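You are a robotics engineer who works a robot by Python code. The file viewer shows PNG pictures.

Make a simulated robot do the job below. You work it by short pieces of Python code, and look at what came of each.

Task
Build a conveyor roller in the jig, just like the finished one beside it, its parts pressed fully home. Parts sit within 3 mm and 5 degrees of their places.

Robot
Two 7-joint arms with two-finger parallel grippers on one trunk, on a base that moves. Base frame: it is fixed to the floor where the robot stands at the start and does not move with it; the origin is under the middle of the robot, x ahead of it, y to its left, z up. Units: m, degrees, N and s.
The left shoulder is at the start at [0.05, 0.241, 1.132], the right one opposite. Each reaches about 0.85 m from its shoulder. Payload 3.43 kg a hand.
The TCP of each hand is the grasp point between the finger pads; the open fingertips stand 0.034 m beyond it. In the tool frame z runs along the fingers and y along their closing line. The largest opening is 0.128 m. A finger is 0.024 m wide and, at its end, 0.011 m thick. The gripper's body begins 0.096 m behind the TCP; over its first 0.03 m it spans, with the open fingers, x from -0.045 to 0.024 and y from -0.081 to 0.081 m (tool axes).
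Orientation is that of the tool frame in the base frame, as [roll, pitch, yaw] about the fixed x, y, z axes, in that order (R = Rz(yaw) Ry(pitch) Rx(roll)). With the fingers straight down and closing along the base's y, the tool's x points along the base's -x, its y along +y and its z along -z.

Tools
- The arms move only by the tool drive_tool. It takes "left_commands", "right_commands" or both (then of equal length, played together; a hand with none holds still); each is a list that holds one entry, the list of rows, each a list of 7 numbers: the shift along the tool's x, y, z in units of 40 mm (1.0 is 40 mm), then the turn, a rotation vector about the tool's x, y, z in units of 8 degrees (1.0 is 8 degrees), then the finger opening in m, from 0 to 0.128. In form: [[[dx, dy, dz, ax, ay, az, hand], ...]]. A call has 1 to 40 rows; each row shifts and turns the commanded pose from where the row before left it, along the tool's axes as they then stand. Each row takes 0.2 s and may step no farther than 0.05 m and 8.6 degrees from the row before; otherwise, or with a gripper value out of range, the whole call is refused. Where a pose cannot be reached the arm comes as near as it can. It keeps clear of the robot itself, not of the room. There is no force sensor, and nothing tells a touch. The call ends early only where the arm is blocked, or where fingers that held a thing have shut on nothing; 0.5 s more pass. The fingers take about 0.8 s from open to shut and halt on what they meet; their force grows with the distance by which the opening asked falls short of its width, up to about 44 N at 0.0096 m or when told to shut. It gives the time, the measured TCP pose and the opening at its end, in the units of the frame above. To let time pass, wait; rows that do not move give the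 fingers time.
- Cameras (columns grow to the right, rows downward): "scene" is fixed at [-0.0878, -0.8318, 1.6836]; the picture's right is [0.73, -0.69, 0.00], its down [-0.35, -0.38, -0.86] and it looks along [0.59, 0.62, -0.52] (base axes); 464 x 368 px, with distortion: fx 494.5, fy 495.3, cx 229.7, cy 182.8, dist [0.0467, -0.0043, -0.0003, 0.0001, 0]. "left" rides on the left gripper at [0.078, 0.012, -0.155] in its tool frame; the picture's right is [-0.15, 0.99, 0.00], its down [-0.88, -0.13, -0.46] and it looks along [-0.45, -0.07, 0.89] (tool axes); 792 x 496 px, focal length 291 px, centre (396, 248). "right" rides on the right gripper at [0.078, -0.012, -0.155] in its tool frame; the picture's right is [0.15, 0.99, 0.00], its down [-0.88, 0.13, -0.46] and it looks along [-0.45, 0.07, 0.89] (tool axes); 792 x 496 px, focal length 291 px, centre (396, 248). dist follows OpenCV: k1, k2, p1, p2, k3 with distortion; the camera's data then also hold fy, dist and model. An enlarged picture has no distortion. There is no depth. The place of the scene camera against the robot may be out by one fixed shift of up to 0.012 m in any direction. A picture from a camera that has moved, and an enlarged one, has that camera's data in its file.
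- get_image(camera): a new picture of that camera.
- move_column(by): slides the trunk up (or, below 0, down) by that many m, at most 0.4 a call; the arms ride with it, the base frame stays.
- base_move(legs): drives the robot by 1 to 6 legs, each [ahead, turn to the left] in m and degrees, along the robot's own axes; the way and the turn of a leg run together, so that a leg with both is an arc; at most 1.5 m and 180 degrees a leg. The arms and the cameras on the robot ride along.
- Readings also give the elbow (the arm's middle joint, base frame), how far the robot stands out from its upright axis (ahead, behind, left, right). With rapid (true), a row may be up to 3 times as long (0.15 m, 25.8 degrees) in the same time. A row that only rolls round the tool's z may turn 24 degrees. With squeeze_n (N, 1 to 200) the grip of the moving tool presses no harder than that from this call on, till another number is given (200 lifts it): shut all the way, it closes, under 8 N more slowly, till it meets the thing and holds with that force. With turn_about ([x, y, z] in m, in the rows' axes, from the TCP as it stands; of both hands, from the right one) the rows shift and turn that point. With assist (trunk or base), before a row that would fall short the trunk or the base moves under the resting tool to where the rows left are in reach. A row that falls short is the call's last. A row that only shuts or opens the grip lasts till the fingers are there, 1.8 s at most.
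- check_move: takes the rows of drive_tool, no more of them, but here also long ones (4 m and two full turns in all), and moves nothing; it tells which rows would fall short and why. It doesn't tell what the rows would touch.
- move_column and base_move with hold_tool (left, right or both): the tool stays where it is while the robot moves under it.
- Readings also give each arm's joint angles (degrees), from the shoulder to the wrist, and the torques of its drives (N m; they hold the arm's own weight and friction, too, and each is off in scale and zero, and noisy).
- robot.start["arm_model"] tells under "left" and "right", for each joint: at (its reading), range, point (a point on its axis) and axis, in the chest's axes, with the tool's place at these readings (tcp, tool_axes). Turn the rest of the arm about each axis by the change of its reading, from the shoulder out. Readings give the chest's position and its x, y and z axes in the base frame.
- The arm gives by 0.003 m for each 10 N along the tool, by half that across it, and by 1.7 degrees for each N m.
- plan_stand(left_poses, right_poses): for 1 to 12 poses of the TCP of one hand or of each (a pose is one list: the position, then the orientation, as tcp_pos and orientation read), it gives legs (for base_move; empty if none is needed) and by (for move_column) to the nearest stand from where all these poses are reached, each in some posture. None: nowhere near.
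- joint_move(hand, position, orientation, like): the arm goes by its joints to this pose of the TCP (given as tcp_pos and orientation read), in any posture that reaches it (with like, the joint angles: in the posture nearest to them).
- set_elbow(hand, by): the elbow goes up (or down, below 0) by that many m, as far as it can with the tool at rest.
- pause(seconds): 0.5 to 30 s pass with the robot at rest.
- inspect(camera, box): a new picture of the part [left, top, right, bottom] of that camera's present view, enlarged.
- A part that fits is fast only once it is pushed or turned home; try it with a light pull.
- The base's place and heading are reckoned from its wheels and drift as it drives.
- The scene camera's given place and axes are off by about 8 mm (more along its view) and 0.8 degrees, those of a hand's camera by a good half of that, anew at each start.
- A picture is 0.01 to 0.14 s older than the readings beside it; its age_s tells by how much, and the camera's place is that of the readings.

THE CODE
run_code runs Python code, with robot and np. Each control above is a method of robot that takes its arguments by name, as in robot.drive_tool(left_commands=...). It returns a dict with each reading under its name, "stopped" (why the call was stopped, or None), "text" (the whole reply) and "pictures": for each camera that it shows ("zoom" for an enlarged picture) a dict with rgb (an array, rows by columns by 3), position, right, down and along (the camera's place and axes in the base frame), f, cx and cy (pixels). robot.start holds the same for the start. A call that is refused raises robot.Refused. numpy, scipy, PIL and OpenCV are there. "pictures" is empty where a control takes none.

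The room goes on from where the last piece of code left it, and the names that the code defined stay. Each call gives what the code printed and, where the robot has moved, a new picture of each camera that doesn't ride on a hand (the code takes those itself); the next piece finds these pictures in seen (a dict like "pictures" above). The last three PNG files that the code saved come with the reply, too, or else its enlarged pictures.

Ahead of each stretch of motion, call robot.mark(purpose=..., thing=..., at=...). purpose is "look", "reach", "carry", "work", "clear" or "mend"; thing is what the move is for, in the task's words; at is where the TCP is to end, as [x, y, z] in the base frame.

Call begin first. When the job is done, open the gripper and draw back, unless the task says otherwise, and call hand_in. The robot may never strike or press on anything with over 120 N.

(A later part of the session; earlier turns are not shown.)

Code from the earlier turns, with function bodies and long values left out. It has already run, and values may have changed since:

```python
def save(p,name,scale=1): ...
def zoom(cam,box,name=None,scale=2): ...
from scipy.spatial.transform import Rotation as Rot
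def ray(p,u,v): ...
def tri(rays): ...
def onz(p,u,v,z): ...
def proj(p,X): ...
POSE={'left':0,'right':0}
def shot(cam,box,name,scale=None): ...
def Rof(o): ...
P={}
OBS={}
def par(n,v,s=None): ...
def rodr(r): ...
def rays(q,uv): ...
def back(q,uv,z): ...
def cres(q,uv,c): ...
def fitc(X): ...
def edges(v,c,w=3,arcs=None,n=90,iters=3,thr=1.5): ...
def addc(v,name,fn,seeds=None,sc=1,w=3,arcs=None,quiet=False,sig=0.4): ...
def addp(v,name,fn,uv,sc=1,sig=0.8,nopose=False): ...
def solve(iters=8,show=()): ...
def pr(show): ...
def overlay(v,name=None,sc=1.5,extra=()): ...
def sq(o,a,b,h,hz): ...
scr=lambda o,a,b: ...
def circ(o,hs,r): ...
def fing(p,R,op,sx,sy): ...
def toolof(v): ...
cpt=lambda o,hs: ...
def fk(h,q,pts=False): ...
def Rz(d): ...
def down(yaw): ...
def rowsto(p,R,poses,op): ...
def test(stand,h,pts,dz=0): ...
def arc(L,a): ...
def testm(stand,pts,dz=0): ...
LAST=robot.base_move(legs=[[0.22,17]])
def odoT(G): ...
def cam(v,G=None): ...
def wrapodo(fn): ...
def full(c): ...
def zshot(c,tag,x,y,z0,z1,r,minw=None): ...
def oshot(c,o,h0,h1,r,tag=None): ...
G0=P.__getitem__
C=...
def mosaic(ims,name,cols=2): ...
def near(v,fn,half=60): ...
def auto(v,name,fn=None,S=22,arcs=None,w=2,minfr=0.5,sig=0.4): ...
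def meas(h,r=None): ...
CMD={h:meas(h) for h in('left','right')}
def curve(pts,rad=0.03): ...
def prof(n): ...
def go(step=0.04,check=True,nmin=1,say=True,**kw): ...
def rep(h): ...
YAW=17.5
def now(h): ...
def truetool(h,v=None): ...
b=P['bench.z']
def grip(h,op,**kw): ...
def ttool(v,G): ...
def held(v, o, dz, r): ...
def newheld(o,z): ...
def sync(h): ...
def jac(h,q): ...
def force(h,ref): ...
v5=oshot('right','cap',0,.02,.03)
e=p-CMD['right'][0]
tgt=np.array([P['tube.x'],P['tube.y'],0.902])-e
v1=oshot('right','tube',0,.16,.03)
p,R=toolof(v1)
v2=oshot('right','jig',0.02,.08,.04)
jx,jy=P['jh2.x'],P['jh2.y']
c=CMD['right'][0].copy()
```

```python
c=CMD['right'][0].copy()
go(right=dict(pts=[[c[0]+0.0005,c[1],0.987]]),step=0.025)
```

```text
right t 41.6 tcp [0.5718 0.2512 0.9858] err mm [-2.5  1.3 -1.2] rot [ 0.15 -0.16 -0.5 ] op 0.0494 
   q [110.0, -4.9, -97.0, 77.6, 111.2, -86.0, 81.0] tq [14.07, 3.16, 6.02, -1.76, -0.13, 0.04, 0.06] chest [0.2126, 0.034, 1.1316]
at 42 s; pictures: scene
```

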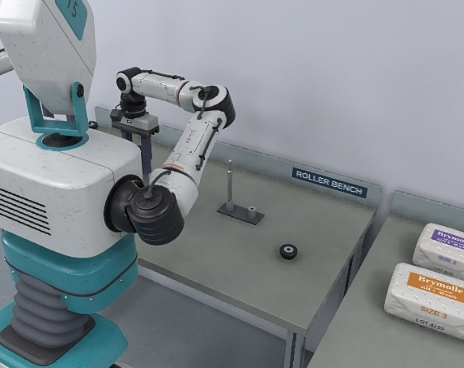

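```python
now('right')
vr=zshot('right','jig',jx,jy,b+0.03,b+0.11,0.04);vr2=zshot('right','top',jx,jy,b+0.08,b+0.24,0.027)
vl=zshot('left','jig',jx,jy,b+0.03,b+0.12,0.035)
hb0=held(vr,'ht',['d.band0'],'d.R');hb1=held(vr,'ht',['d.band1'],'d.R')
auto(vr2,'top',held(vr,'ht',['d.tubeL'],'d.R'),S=6,arcs=65);auto(vr,'b0',hb0,S=4,arcs=45);auto(vr,'b1',hb1,S=4,arcs=45)
auto(vl,'b0',hb0,S=10,arcs=60);auto(vl,'b1',hb1,S=10,arcs=60)
auto(vr,'jigR',S=8,arcs=80);auto(vr,'jigr',S=8,arcs=70);auto(vl,'jigR',S=8,arcs=100)
solve(show=['ht','jig'])
T=np.array([P['jh2.x'],P['jh2.y'],P['bench.z']+0.0744])
for hh in (0,0.16): print((np.array(held(vr,'ht',[hh],'d.R')(G0)[:3])-T)*1000)
print(truetool('right')[0],CMD['right'][0])
ex=[(T[0],T[1],T[2]-0.0144,0.025),(T[0],T[1],T[2]-0.002,0.0218)]
overlay(vl,'a.png',1.5,ex);overlay(vr,'b.png',1.5,ex);
```

```text
right cam-derived tcp [0.5722 0.2516 0.9846] vs cmd mm [-2.1  1.7 -2.4] rot [ 0.18 -0.02 -0.41]
r23_top top shift (0, 0) d mm [0.15 0.07 0.1 ] inl 0.84
r23_jig b0 shift (0, 0) d mm [-0.02 -0.08 -0.05] inl 1.02
r23_jig b1 shift (0, 0) d mm [-0.01 -0.08 -0.07] inl 1.02
l23_jig b0 shift (-7, 0) d mm [ 0.19 -1.63  0.16] inl 1.00
l23_jig b1 shift (-7, 0) d mm [ 0.15 -1.55  0.07] inl 1.00
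r23_jig jigR shift (1, 0) d mm [-0.29  0.18 -0.13] inl 0.96
r23_jig jigr shift (1, 0) d mm [-0.42  0.11 -0.2 ] inl 0.99
l23_jig jigR shift (-3, -3) d mm [-0.59 -0.7  -0.02] inl 0.95
chi2 256.7 obs 153
  big ('s_cap', 'bot') 19.0 [-1.1364 -0.8737]
ht.sx=-1.93(0.82) ht.sy=1.78(0.72) ht.x=-0.44(0.49) ht.y=-0.47(0.13) ht.z=123.29(0.52)
jig.x=572.37(0.48) jig.y=249.92(0.21) jig.yaw=16.71(0.16)
[0.0921 1.5788 7.0999]
[  0.2261   1.5169 167.1004]
[0.5723 0.2514 0.9851] [0.5743 0.2499 0.987 ]
at 42 s; pictures: a.png, b.png
```

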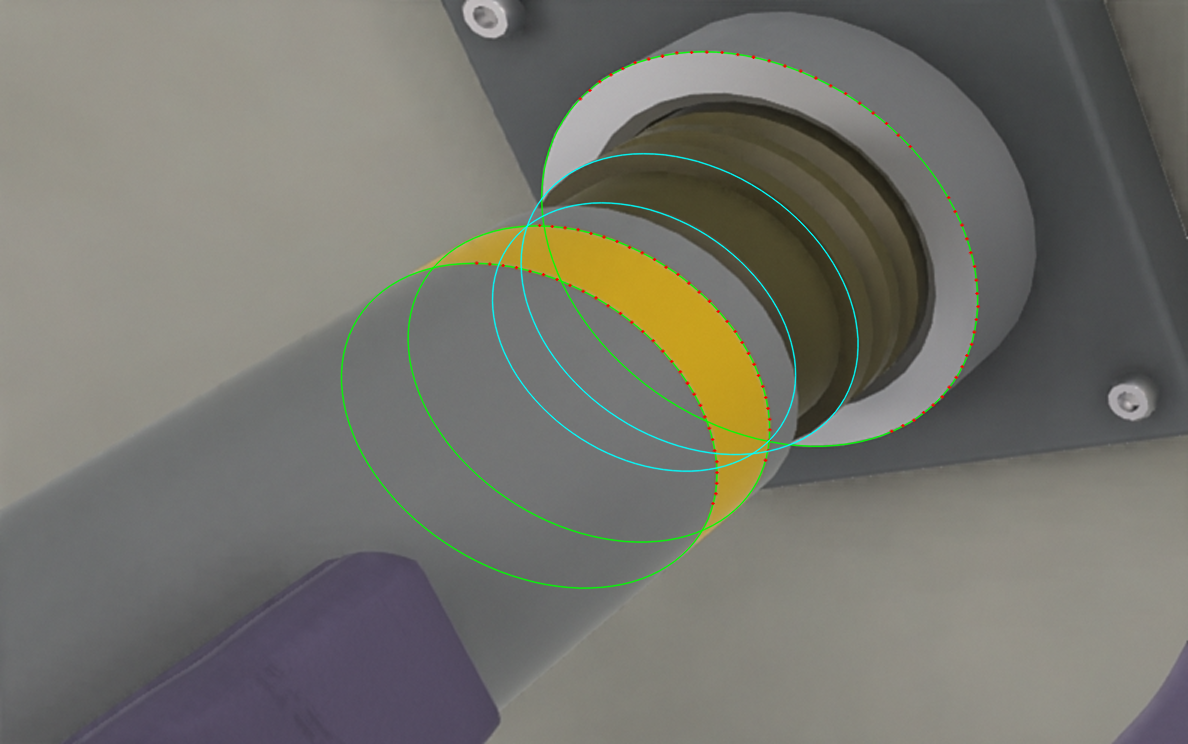

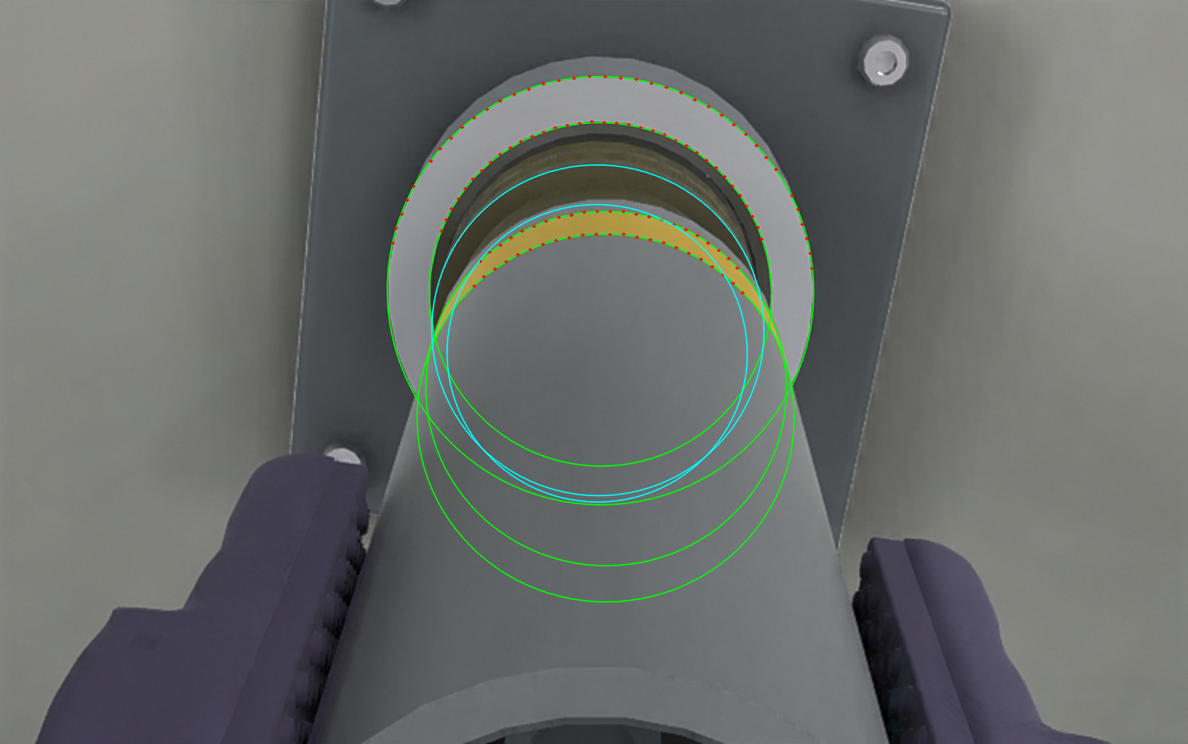

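```python
REF=LAST
c=CMD['right'][0]+[-0.0002,-0.0012,0];cT=c.copy()
robot.mark(purpose='work',thing='press the roller tube onto the drive hub',at=[jx,jy,0.9635])
go(right=dict(pts=[c+[0,0,-0.004],c+[0,0,-0.0235]],rad=0.002),step=0.005);force('right',REF)
def tubecheck(show=True):
    now('right');k='jt%d'%POSE['right'];par(k+'.x',P['jh2.x']);par(k+'.y',P['jh2.y'])
    p,R=toolof(full('right'));par(k+'.h',p[2]-P['ht.z']-P['bench.z'])
    vr=zshot('right','jig',jx,jy,b+0.03,b+0.10,0.04);vr2=zshot('right','top',jx,jy,b+0.08,b+0.23,0.027);vl=zshot('left','jig',jx,jy,b+0.03,b+0.10,0.035)
    auto(vr2,'top',held(vr,'ht',['d.tubeL'],'d.R'),S=20,arcs=65);OBS.pop((vr2,'top'),None)
    f0=circ(k,[k+'.h','d.band0'],'d.R');f1=circ(k,[k+'.h','d.band1'],'d.R')
    auto(vl,'b0',f0,S=12,arcs=60);auto(vl,'b1',f1,S=12,arcs=60);auto(vr,'b0',f0,S=6,arcs=45);auto(vr,'b1',f1,S=6,arcs=45)
    auto(vr,'jigR',S=8,arcs=80);auto(vl,'jigR',S=12,arcs=100)
    solve(show=[k+'.','jig','d.samptube']);print(truetool('right')[0])
    overlay(vl,'a.png',1.5);overlay(vr,'b.png',1.0)
tubecheck()
```

```text
right t 43.3 tcp [0.5727 0.2483 0.9638] err mm [-1.4 -0.4  0.3] rot [ 0.15 -0.16 -0.5 ] op 0.0494 
   q [108.5, -4.6, -99.2, 79.0, 110.1, -83.4, 81.5] tq [11.47, 1.57, 4.73, -1.97, -0.29, 0.05, 0.02] chest [0.2116, 0.0332, 1.1332]
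   force by hand (robot axes) N [ 0.6  0.5 -5.7]
right cam-derived tcp [0.5719 0.2491 0.965 ] vs cmd mm [-2.2  0.4  1.5] rot [ 0.17 -0.   -0.39]
r24_top top shift (0, 0) d mm [0.08 0.04 0.05] inl 0.81
l24_jig b0 shift (3, 1) d mm [0.07 0.64 0.02] inl 1.00
l24_jig b1 shift (3, 0) d mm [ 0.03  0.67 -0.03] inl 1.00
r24_jig b0 shift (-2, -3) d mm [-0.31 -0.7   0.01] inl 1.02
r24_jig b1 shift (-3, -3) d mm [-0.41 -0.77 -0.14] inl 1.02
r24_jig jigR shift (0, -6) d mm [-1.06 -0.64  0.  ] inl 0.91
l24_jig jigR shift (1, -2) d mm [-0.46  0.17  0.04] inl 1.01
chi2 267.8 obs 159
  big ('s_cap', 'bot') 18.9 [-1.1341 -0.8721]
jt24.h=60.61(0.19) jt24.x=573.64(0.48) jt24.y=249.81(0.22)
jig.x=572.32(0.48) jig.y=249.91(0.21) jig.yaw=16.72(0.16)
d.samptube=59.57(0.11)
[0.5726 0.2495 0.9653]
at 43 s; pictures: scene, a.png, b.png
```

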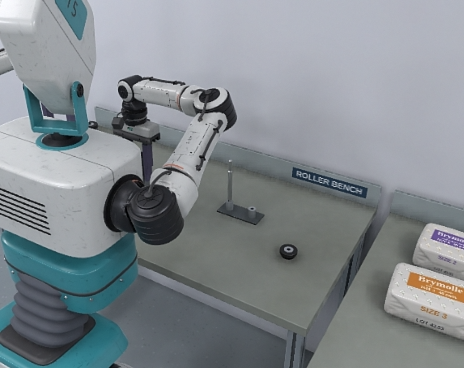

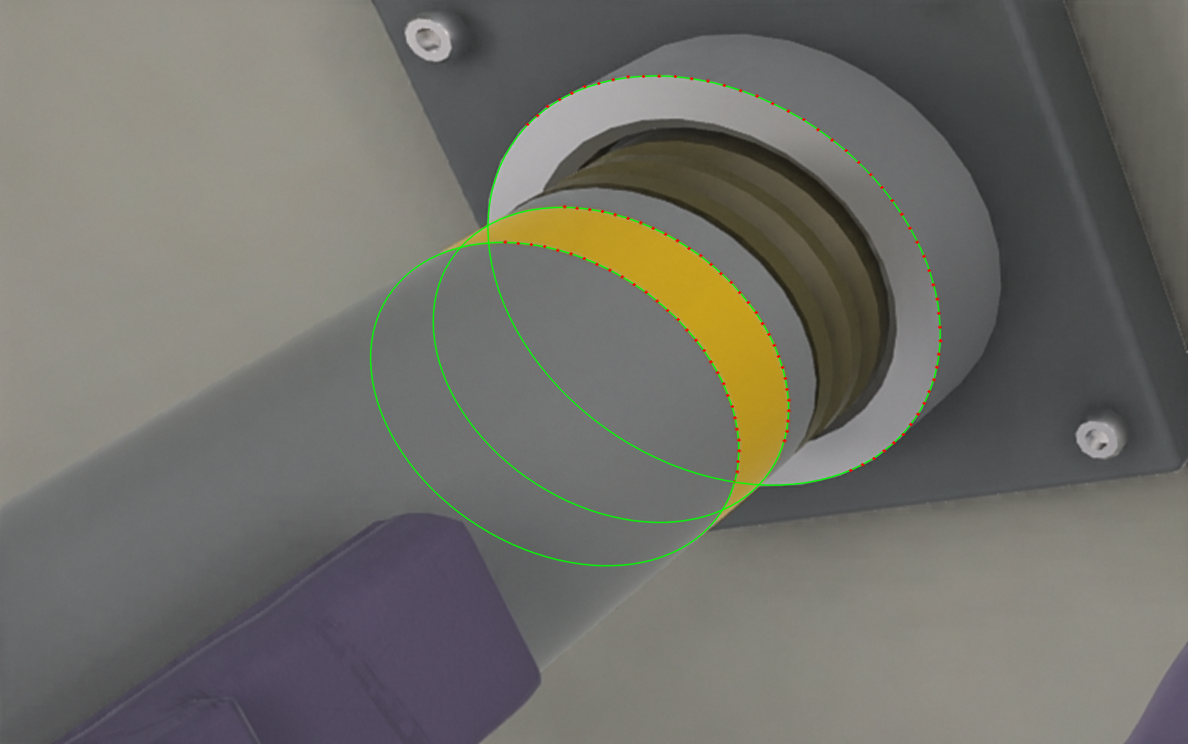

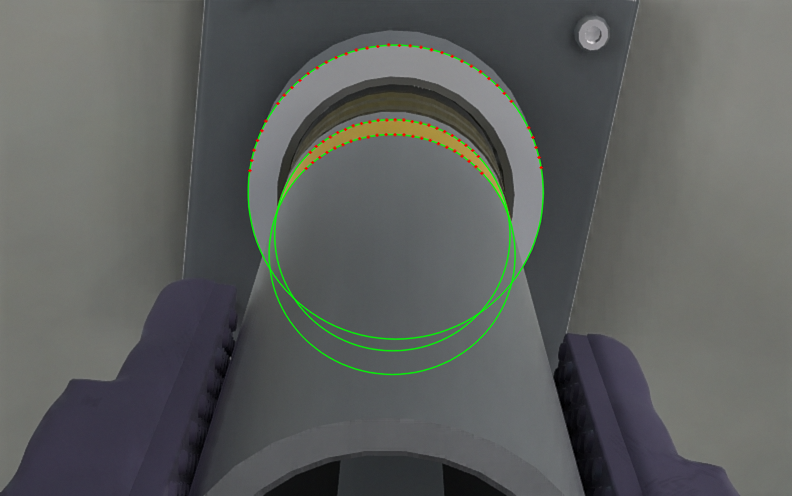

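```python
c=CMD['right'][0].copy()
go(right=dict(pts=[c+[-0.0006,0,-0.011]]),step=0.004);force('right',REF)
tubecheck()
```

```text
right t 44.3 tcp [0.5724 0.2493 0.9628] err mm [-1.1  0.6 10.3] rot [ 0.25 -0.13 -0.4 ] op 0.0494 
   q [108.2, -4.7, -99.1, 78.8, 109.9, -83.4, 81.4] tq [5.11, 0.44, -0.55, 0.04, -0.52, 0.42, 0.02] chest [0.2104, 0.0331, 1.1331]
   force by hand (robot axes) N [  1.8   1.7 -24.4]
right cam-derived tcp [0.5732 0.2498 0.9628] vs cmd mm [-0.4  1.2 10.3] rot [ 0.14 -0.06 -0.38]
r25_top top shift (0, 0) d mm [0.03 0.   0.  ] inl 0.90
l25_jig b0 shift (4, 6) d mm [1.22 0.64 0.02] inl 1.00
l25_jig b1 shift (4, 6) d mm [1.22 0.62 0.03] inl 1.00
r25_jig b0 shift (-2, -3) d mm [-0.9  -0.91 -0.66] inl 1.02
r25_jig b1 shift (-2, 5) d mm [ 1.01 -0.04 -0.1 ] inl 1.02
r25_jig jigR shift (-2, 3) d mm [ 0.52 -0.21 -0.13] inl 0.96
l25_jig jigR shift (3, 3) d mm [ 0.55  0.75 -0.04] inl 0.99
chi2 1519.1 obs 165
  big ('s_cap', 'bot') 19.6 [-1.1569 -0.8896]
  big ('r25_jig', 'b0') 1215.1 [-3.8548 -4.3125]
  big ('r25_jig', 'b1') 49.6 [1.0687 0.8477]
jt25.h=59.57(0.22) jt25.x=573.09(0.48) jt25.y=249.92(0.22)
jig.x=572.37(0.48) jig.y=249.93(0.21) jig.yaw=16.71(0.16)
d.samptube=59.59(0.11)
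[0.5726 0.2499 0.963 ]
at 44 s; pictures: scene, a.png, b.png
```

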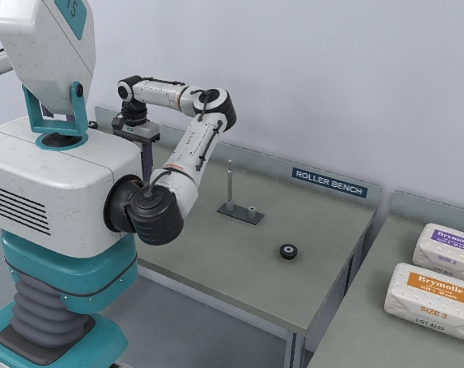

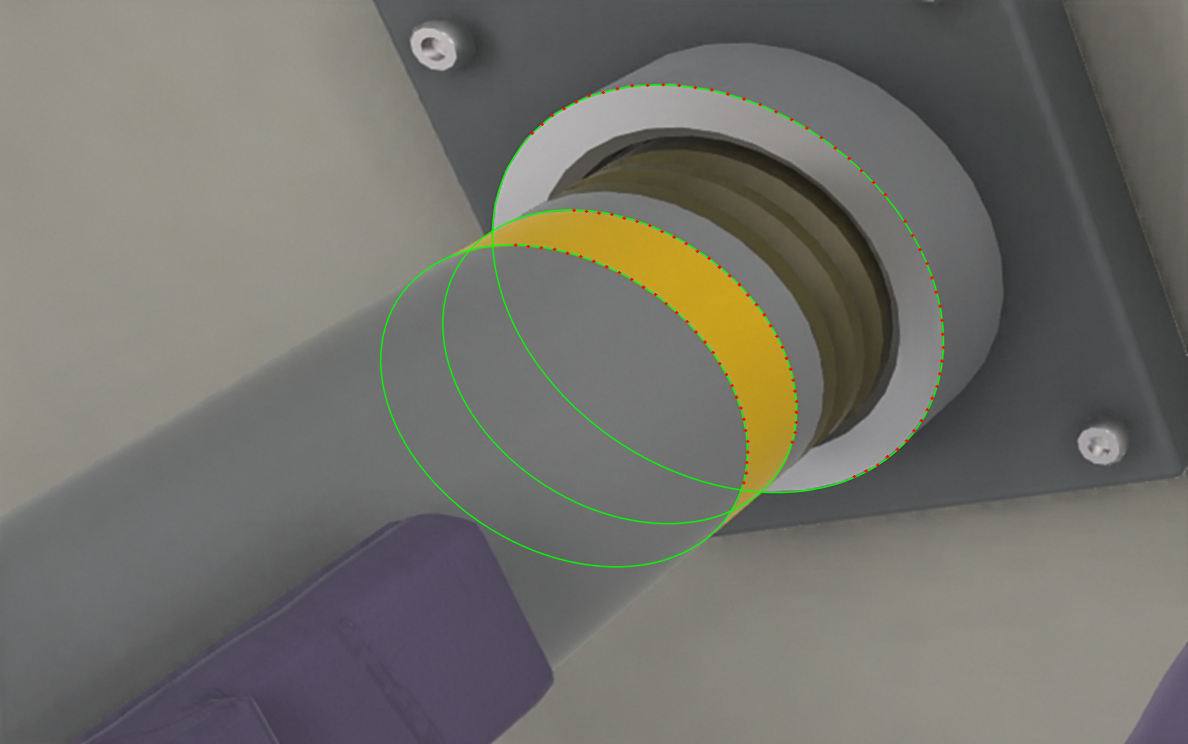

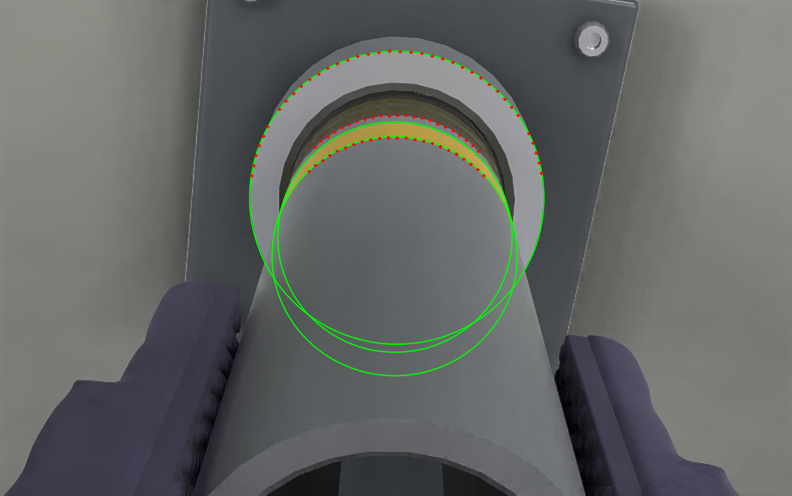

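```python
del OBS[('r25_jig','b0')]
robot.mark(purpose='work',thing='light pull to check the roller tube fit',at=[jx,jy,0.966])
c=CMD['right'][0].copy()
go(right=dict(pts=[[c[0],c[1],0.968]]),step=0.006);force('right',REF)
tubecheck()
```

```text
right t 45.4 tcp [0.5716 0.2485 0.9663] err mm [-1.9 -0.2 -1.7] rot [ 0.15 -0.16 -0.4 ] op 0.0494 
   q [108.5, -4.6, -98.6, 78.9, 110.0, -83.9, 81.5] tq [14.43, 2.43, 6.5, -2.51, -0.08, -0.11, 0.03] chest [0.2128, 0.0341, 1.1323]
   force by hand (robot axes) N [-0.2 -0.2  1.7]
right cam-derived tcp [0.5718 0.2513 0.9674] vs cmd mm [-1.7  2.7 -0.6] rot [ 0.15 -0.15 -0.41]
r26_top top shift (-20, 18) d mm [ 4.04 -1.69 -0.17] inl 0.47
   dropped
l26_jig b0 shift (3, 7) d mm [ 1.46  0.42 -0.02] inl 1.00
l26_jig b1 shift (3, 7) d mm [ 1.39  0.47 -0.06] inl 1.00
r26_jig b0 shift (6, -5) d mm [-2.25  0.52 -0.81] inl 1.02
r26_jig b1 shift (6, 3) d mm [-0.25  1.43 -0.16] inl 1.02
r26_jig jigR shift (6, 2) d mm [-0.19  1.51  0.06] inl 0.93
l26_jig jigR shift (-1, 7) d mm [ 1.68 -0.43  0.07] inl 0.99
chi2 1539.9 obs 170
  big ('s_cap', 'bot') 19.7 [-1.16   -0.8921]
  big ('r26_jig', 'b0') 1225.9 [-3.7101 -4.1776]
  big ('r26_jig', 'b1') 51.6 [1.1914 0.9861]
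jt26.h=62.95(0.22) jt26.x=572.95(0.48) jt26.y=250.09(0.22)
jig.x=572.38(0.47) jig.y=249.98(0.20) jig.yaw=16.70(0.16)
d.samptube=59.59(0.11)
[0.572  0.2504 0.9675]
at 45 s; pictures: scene, a.png, b.png
```

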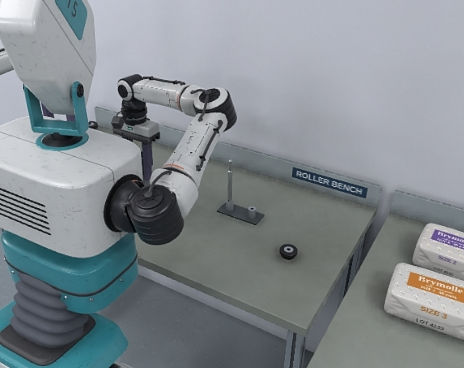

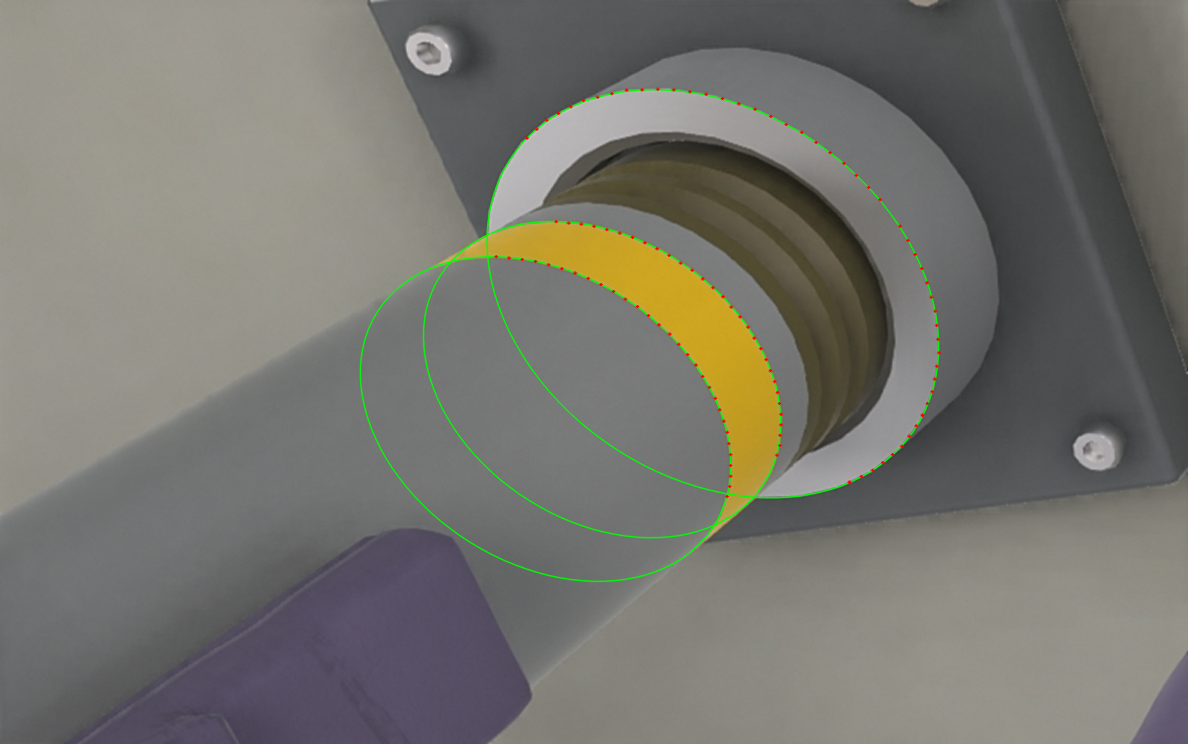

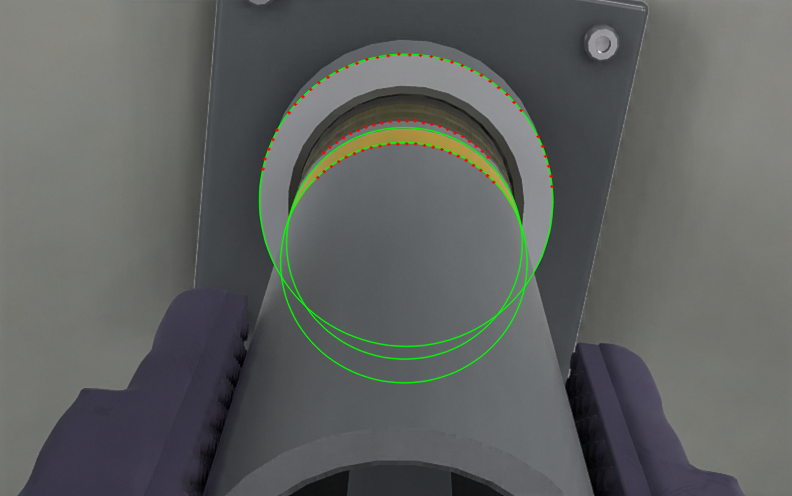

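```python
del OBS[('r26_jig','b0')]
robot.mark(purpose='work',thing='seat the roller tube and hub in the jig',at=[jx,jy,0.9632])
c=CMD['right'][0].copy()
go(right=dict(pts=[[c[0]-0.0003,c[1],0.960]]),step=0.005);force('right',REF)
now('right')
vr2=zshot('right','top',jx,jy,b+0.08,b+0.245,0.027);vl=zshot('left','jig',jx,jy,b+0.03,b+0.10,0.035)
mosaic([overlay(v,sc=0.8) for v in ('r25_top','r26_top',vr2,vl)],'a.png')
```

```text
right t 46.1 tcp [0.5722 0.2494 0.9641] err mm [-1.   0.7  4.1] rot [ 0.15 -0.16 -0.4 ] op 0.0494 
   q [108.1, -4.7, -98.8, 78.9, 109.6, -83.6, 81.6] tq [10.32, 1.37, 3.79, -1.06, -0.36, 0.27, 0.11] chest [0.2124, 0.0337, 1.1326]
   force by hand (robot axes) N [ 0.8  1.3 -9.6]
right cam-derived tcp [0.5722 0.2504 0.9649] vs cmd mm [-1.   1.7  4.9] rot [ 0.08 -0.01 -0.44]
at 46 s; pictures: scene, a.png
```

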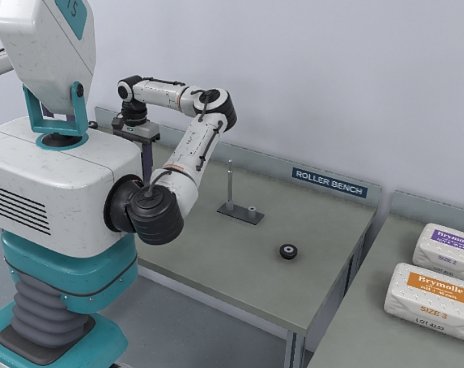

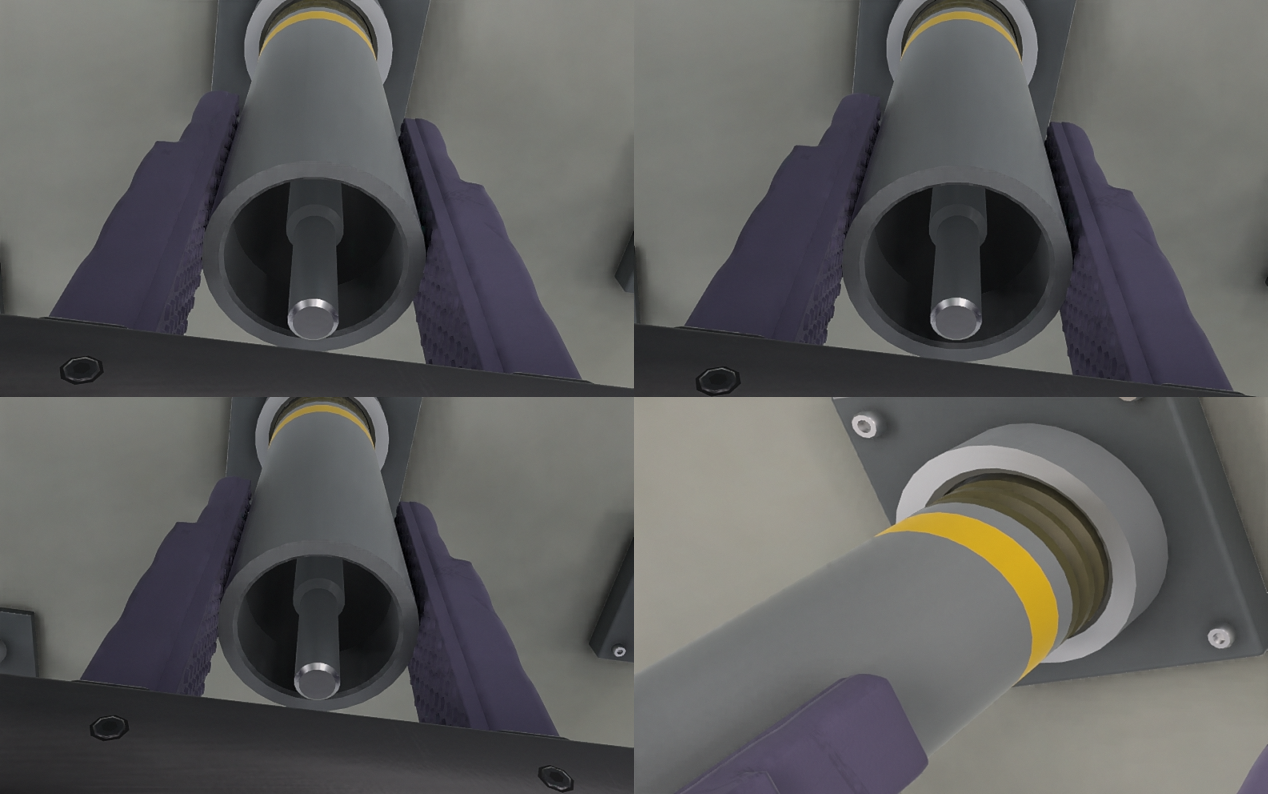

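```python
cx,cy=P['cap.x'],P['cap.y']
robot.mark(purpose='clear',thing='roller tube',at=[jx,jy,0.965])
c=CMD['right'][0].copy()
go(right=dict(pts=[c+[0,0,0.004]],op=0.075),nmin=2)
robot.mark(purpose='reach',thing='bearing cap',at=[cx,cy,0.8265])
go(right=dict(pts=[[c[0],c[1],1.10],[0.615,0.16,1.09],[cx+0.001,cy,0.93],[cx+0.001,cy,0.853]],rad=[0.035,0.04,0.06]),step=0.04)
```

```text
right t 47.0 tcp [0.5713 0.2494 0.9622] err mm [-1.9  0.7 -1.8] rot [ 0.15 -0.16 -0.4 ] op 0.0755 
   q [108.1, -4.5, -98.7, 79.3, 109.6, -83.6, 81.9] tq [13.6, 2.94, 5.92, -1.83, -0.04, 0.01, 0.03] chest [0.2128, 0.0341, 1.1324]
right t 51.5 tcp [ 0.7713 -0.1632  0.853 ] err mm [-1.4 -0.6  0. ] rot [ 0.15 -0.16 -0.4 ] op 0.0755 
   q [98.6, 60.7, -109.2, 95.5, 93.1, -77.8, 34.2] tq [11.66, -0.69, 6.67, -0.11, -0.12, 0.03, 0.0] chest [0.2122, 0.0335, 1.1301]
at 51 s; pictures: scene
```

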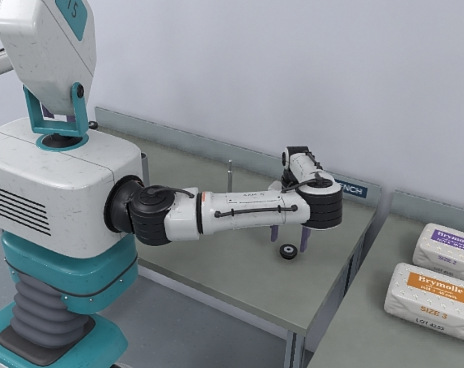

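```python
now('right')
v1=oshot('right','cap',0,.02,.05);auto(v1,'cring',S=14);auto(v1,'chole',S=14)
par('jt.x',P['jh2.x']);par('jt.y',P['jh2.y']);par('jt.h',0.0596,0.0002)
C['jtop']=circ('jt',['jt.h','d.tubeL'],'d.R')
v2=oshot('left','jt',0.215,.243,.027);v3=zshot('left','jig',jx,jy,b+0.03,b+0.10,0.035)
auto(v2,'jtop',S=20,arcs=130);auto(v3,'jigR',S=12,arcs=100)
solve(show=['cap','jt.','bench','d.cap'])
p,R=truetool('right');print(np.array([P['cap.x'],P['cap.y'],P['bench.z']+0.046])-p,np.degrees(Rot.from_matrix(R@down(YAW).T).as_rotvec()))
mosaic([overlay(v,sc=0.8,extra=[C['shtop'](G0)]) for v in (v1,v2,v3,full('left'))],'a.png')
```

```text
right cam-derived tcp [ 0.7707 -0.1602  0.8522] vs cmd mm [-2.1  2.4 -0.8] rot [ 0.09 -0.02 -0.38]
r29_cap cring shift (3, 0) d mm [-0.18  0.62  0.01] inl 1.00
r29_cap chole shift (3, 1) d mm [-0.15  0.64 -0.03] inl 1.00
l29_jt jtop shift (-1, 12) d mm [ 2.21 -0.69  0.15] inl 0.96
l29_jig jigR shift (0, 6) d mm [ 1.43 -0.22  0.05] inl 0.99
chi2 292.4 obs 173
  big ('s_cap', 'bot') 19.3 [-1.1409 -0.8764]
cap.x=771.70(0.55) cap.y=-162.49(0.31)
jt.h=59.71(0.18) jt.x=573.49(0.53) jt.y=250.02(0.33)
bench.z=780.33(0.46)
d.capbotR=19.26(0.15) d.caph=20.87(0.16) d.caphole=5.19(0.03) d.capring=13.01(0.02)
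[ 0.0009 -0.0019 -0.0258] [ 0.0304 -0.0358 -0.4033]
at 51 s; pictures: a.png
```

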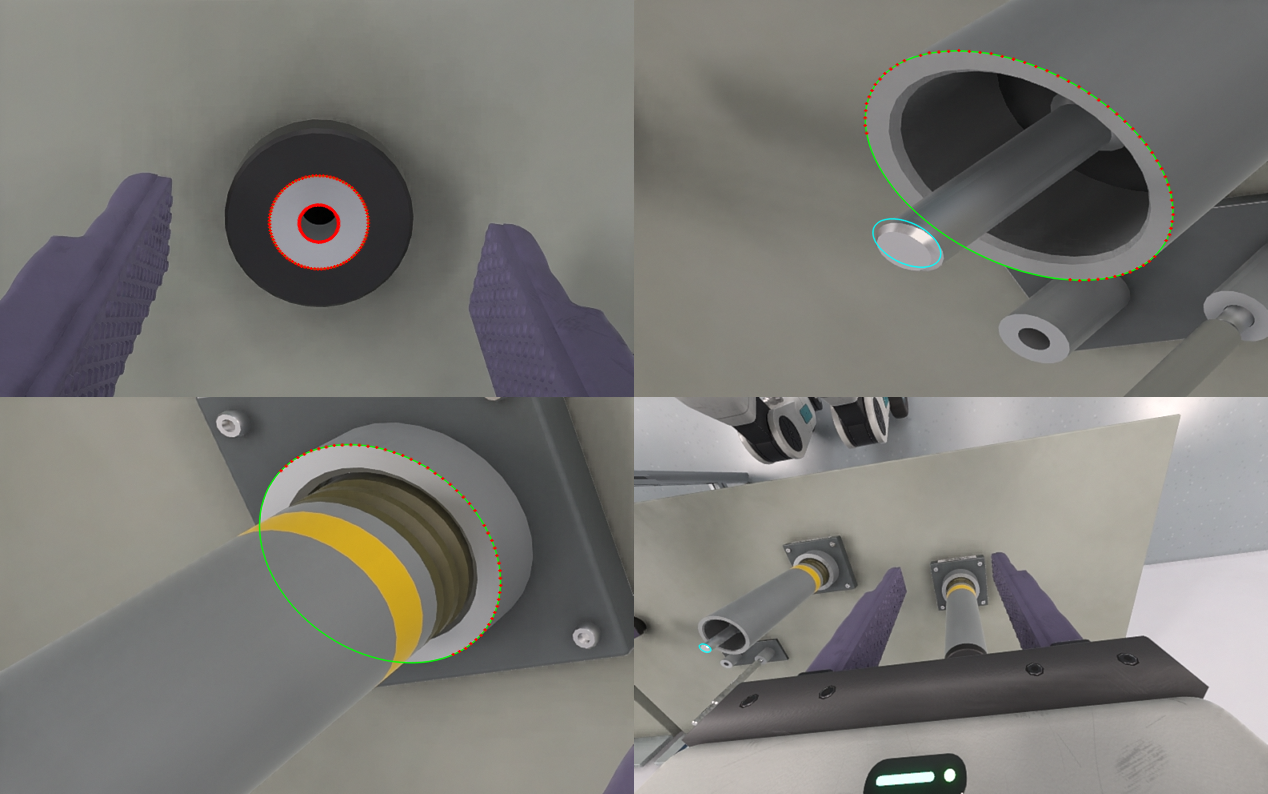

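```python
auto(v2,'shtop',S=8);par('d.jshaft',0.241,0.0005)
del OBS[('s_cap','bot')]
solve(show=['cap','js','d.cap','d.jshaft'])
ztop=P['bench.z']+P['d.caph']
p,R=truetool('right');d=np.array([P['cap.x'],P['cap.y'],ztop+0.026])-p;print(d)
d[1]*=0.6
c=CMD['right'][0]+d
go(right=dict(pts=[c+[0,0,0.015],c],op=0.064,rad=0.006),step=0.012)
now('right')
v1=oshot('right','cap',0,.02,.04);auto(v1,'cring',S=14);auto(v1,'chole',S=14)
solve(show=['cap','d.cap']);ztop=P['bench.z']+P['d.caph']
p,R=truetool('right');d=np.array([P['cap.x'],P['cap.y'],ztop+0.026])-p;print(d)
vs=oshot('scene','cap',0,.04,.05)
overlay(v1,'a.png',1.2);overlay(vs,'b.png',2);
```

```text
l29_jt shtop shift (4, 5) d mm [ 0.78  0.25 -0.01] inl 0.68
chi2 265.3 obs 173
cap.x=771.56(0.55) cap.y=-162.62(0.31)
js.x=573.35(0.71) js.y=249.81(0.64)
d.capbotR=19.26(0.15) d.caph=21.53(0.21) d.caphole=5.18(0.03) d.capring=13.00(0.02)
d.jshaft=240.94(0.46)
[ 0.0008 -0.0019 -0.0245]
right t 52.8 tcp [ 0.772  -0.1634  0.8269] err mm [-1.5  0.4 -1.6] rot [ 0.15 -0.16 -0.4 ] op 0.0645 
   q [95.6, 60.3, -109.7, 94.4, 91.7, -74.8, 33.9] tq [11.52, -1.31, 6.4, -0.33, -0.16, 0.07, 0.07] chest [0.2122, 0.0335, 1.1301]
right cam-derived tcp [ 0.7717 -0.1632  0.8278] vs cmd mm [-1.8  0.5 -0.6] rot [ 0.13 -0.05 -0.34]
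r30_cap cring shift (-3, -2) d mm [-0.07 -0.55 -0.03] inl 1.00
r30_cap chole shift (-3, -2) d mm [-0.05 -0.54  0.01] inl 1.00
chi2 266.6 obs 175
cap.x=771.57(0.53) cap.y=-162.71(0.29)
d.capbotR=19.26(0.15) d.caph=21.52(0.21) d.caphole=5.19(0.02) d.capring=13.00(0.02)
[-0.0001  0.0001 -0.0003]
at 53 s; pictures: scene, a.png, b.png
```

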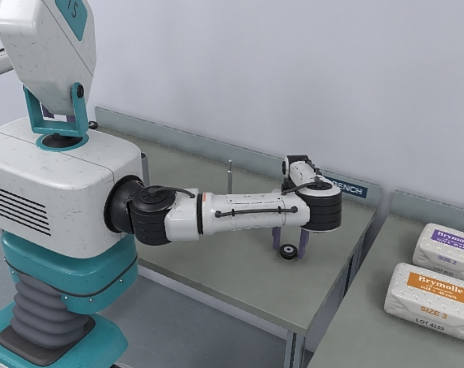

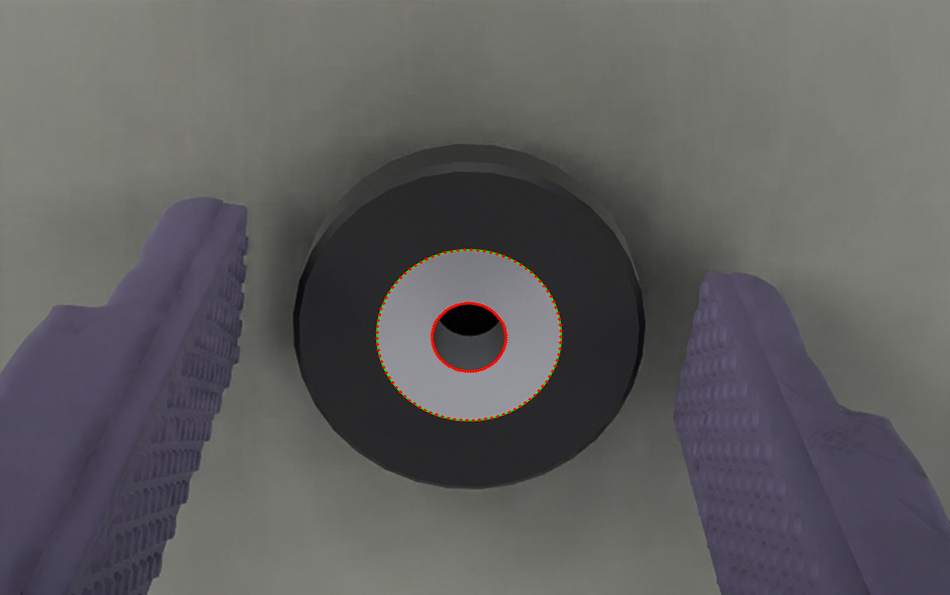

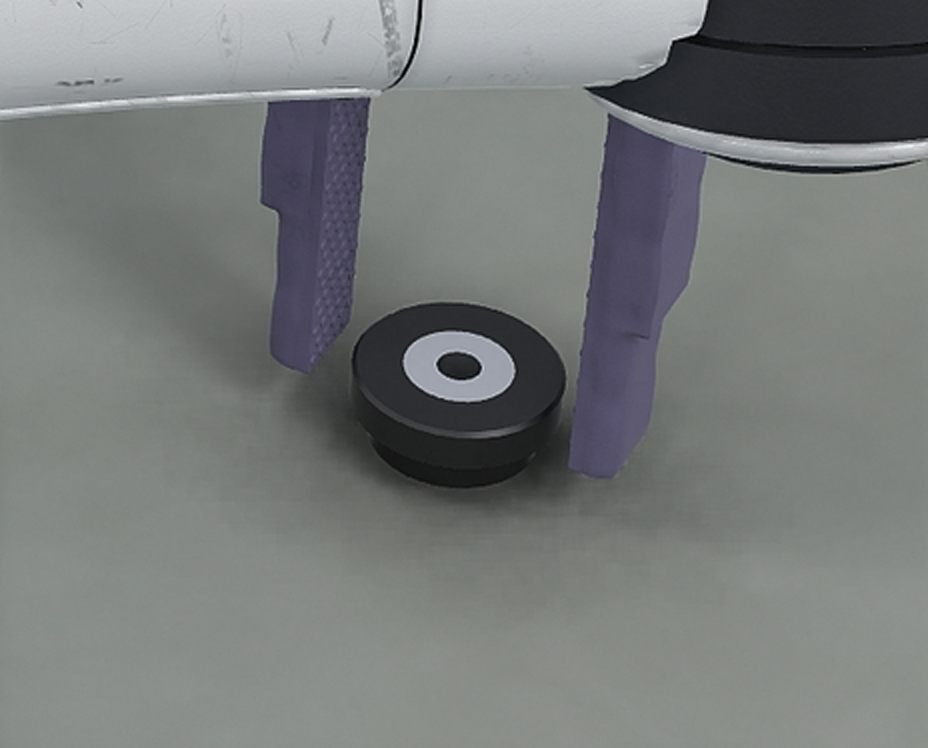

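```python
grip('right',0.0)
now('right')
v1=oshot('right','cap',0,.02,.04)
p,R=toolof(v1);newheld('hc',p[2]-P['bench.z'])
auto(v1,'cring',S=14);OBS.pop((v1,'cring'))
auto(v1,'hring',held(v1,'hc',['d.caph'],'d.capring'),S=10)
vs=oshot('scene','cap',0,.04,.05)
overlay(v1,'a.png',1.2);overlay(vs,'b.png',2);
```

```text
right t 54.0 tcp [ 0.772  -0.1634  0.8267] err mm [-1.5  0.4 -1.8] rot [ 0.15 -0.16 -0.4 ] op 0.0478 
   q [95.6, 60.3, -109.7, 94.4, 91.6, -74.8, 34.0] tq [11.97, -0.9, 6.28, -0.48, 0.0, 0.0, 0.01] chest [0.2122, 0.0334, 1.1301]
right cam-derived tcp [ 0.7718 -0.1633  0.8278] vs cmd mm [-1.7  0.5 -0.7] rot [ 0.12 -0.07 -0.34]
r31_cap cring shift (-4, 0) d mm [ 0.25 -0.64  0.  ] inl 1.00
r31_cap hring shift (-1, 0) d mm [ 0.   -0.15  0.01] inl 1.00
at 54 s; pictures: scene, a.png, b.png
```

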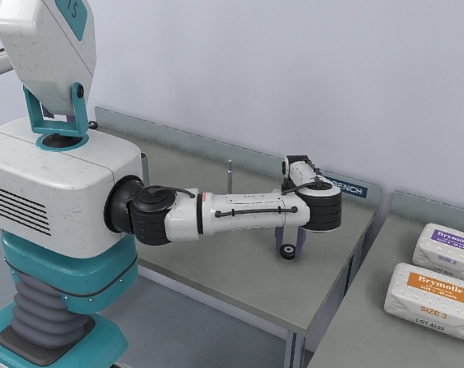

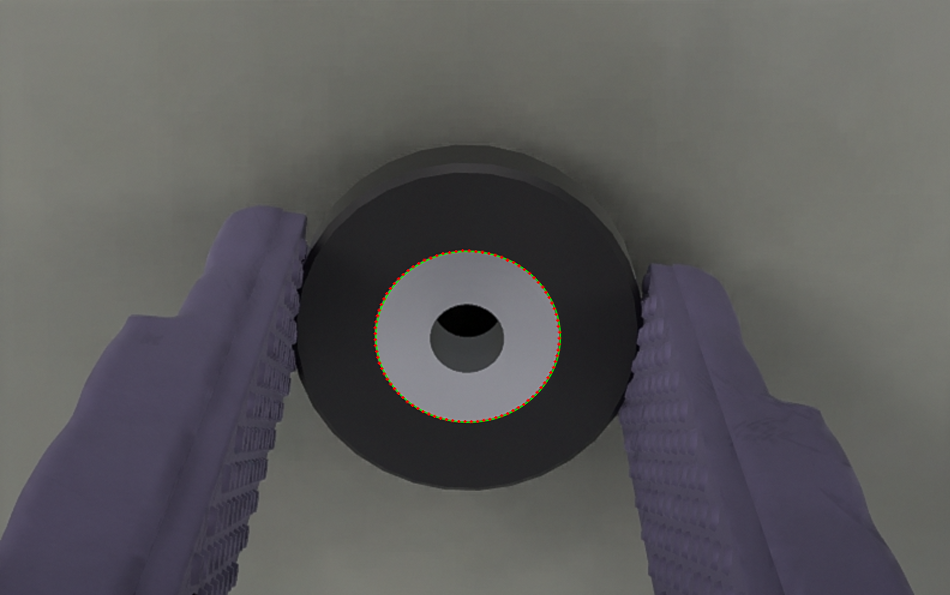

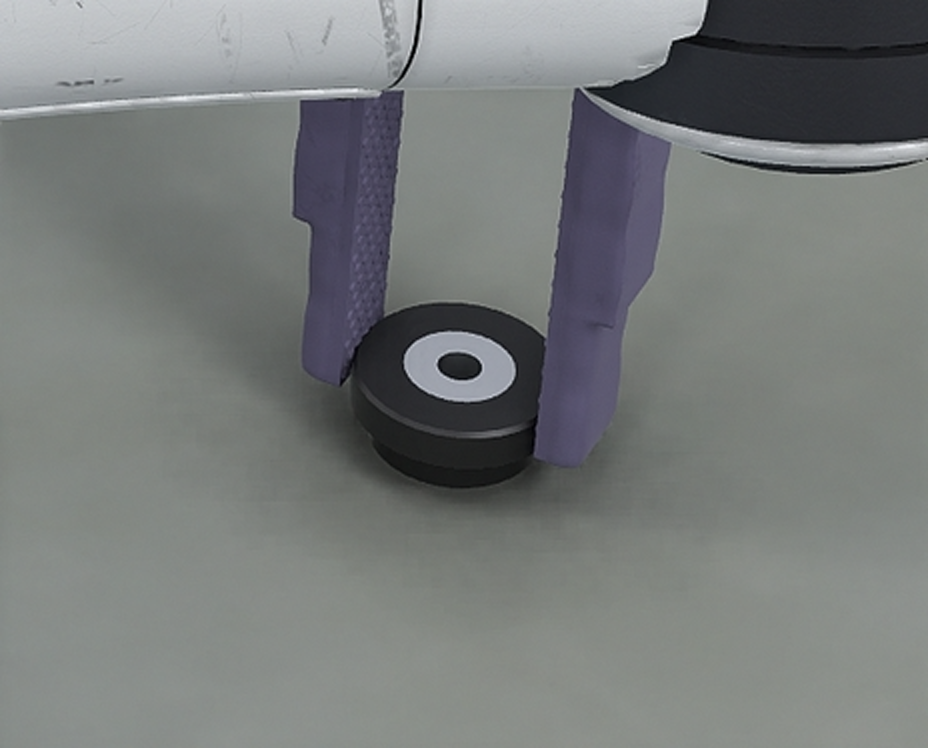

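```python
sx,sy=(P['js.x']+P['jt.x'])/2,(P['js.y']+P['jt.y'])/2
robot.mark(purpose='carry',thing='bearing cap onto the shaft and tube',at=[sx,sy,1.036])
c=CMD['right'][0].copy()
go(right=dict(pts=[[c[0],c[1],0.93],[0.625,0.14,1.10],[sx+0.0018,sy-0.0015,1.10],[sx+0.0018,sy-0.0015,1.079]],rad=[0.06,0.05,0.018]),step=0.035)
```

```text
right t 58.6 tcp [0.5719 0.2506 1.0769] err mm [-3.3  2.2 -2.1] rot [ 0.15 -0.16 -0.4 ] op 0.0478 
   q [118.0, -6.3, -91.7, 69.0, 117.6, -95.3, 76.7] tq [13.59, 3.93, 5.34, -2.47, -0.09, 0.09, 0.07] chest [0.2113, 0.0326, 1.1319]
at 59 s; pictures: scene
```

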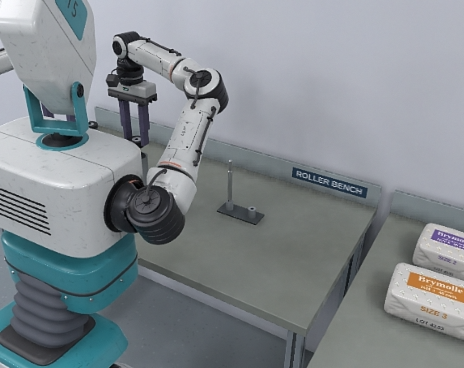

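```python
now('right')
vr=zshot('right','top',sx,sy,b+0.03,b+0.275,0.036);vl=zshot('left','top',sx,sy,b+0.215,b+0.275,0.027);vl2=zshot('left','jig',jx,jy,b+0.03,b+0.10,0.035)
auto(vr,'hring',held(vr,'hc',['d.caph'],'d.capring'),S=8);auto(vr,'jtop',S=6,arcs=60);auto(vr,'jigR',S=6,arcs=70)
auto(vl,'jtop',S=14,arcs=90);auto(vl2,'jigR',S=12,arcs=100)
solve(show=['hc','jt.','js'])
par('d.spig',0.0215)
X=np.array(held(vr,'hc',[0],'d.R')(G0)[:3])
print('cap bottom - tube top',(X-C['jtop'](G0)[:3])*1000,'- shaft top',(X-C['shtop'](G0)[:3])*1000)
print(truetool('right')[0],CMD['right'][0])
ex=[C['shtop'](G0),held(vr,'hc',['d.caph',-0.01],'d.R')(G0),held(vr,'hc',[0],'d.capbotR')(G0),held(vr,'hc',['d.caph'],'d.capring')(G0)]
overlay(vl,'a.png',1.5,ex);overlay(vr,'b.png',1.5,ex[:2])
vs=zshot('scene','top',sx,sy,b+0.215,b+0.29,0.04);overlay(vs,'c.png',2,ex[1:2]);
```

```text
right cam-derived tcp [0.573  0.2512 1.0771] vs cmd mm [-2.2  2.8 -1.9] rot [ 0.12 -0.03 -0.41]
r32_top hring shift (-1, 0) d mm [ 0.02 -0.17  0.01] inl 1.00
r32_top jtop shift (-4, 0) d mm [ 0.21 -0.98 -0.06] inl 0.83
r32_top jigR shift (-3, 0) d mm [ 0.8  -0.9   0.23] inl 0.96
l32_top jtop shift (-14, 14) d mm [ 3.81 -3.61  0.18] inl 0.27
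   dropped
l32_jig jigR shift (0, 5) d mm [ 1.36 -0.17  0.04] inl 1.01
chi2 275.6 obs 180
hc.sx=0.01(4.99) hc.sy=-0.11(2.98) hc.x=0.06(0.50) hc.y=-0.14(0.13) hc.z=47.51(0.52)
jt.h=59.66(0.16) jt.x=573.50(0.48) jt.y=249.82(0.24)
js.x=573.32(0.68) js.y=249.63(0.62)
cap bottom - tube top [-0.7425  1.9692 30.3077] - shaft top [-0.5652  2.1643  9.4834]
[0.5728 0.2518 1.0771] [0.5752 0.2484 1.079 ]
at 59 s; pictures: a.png, b.png, c.png
```

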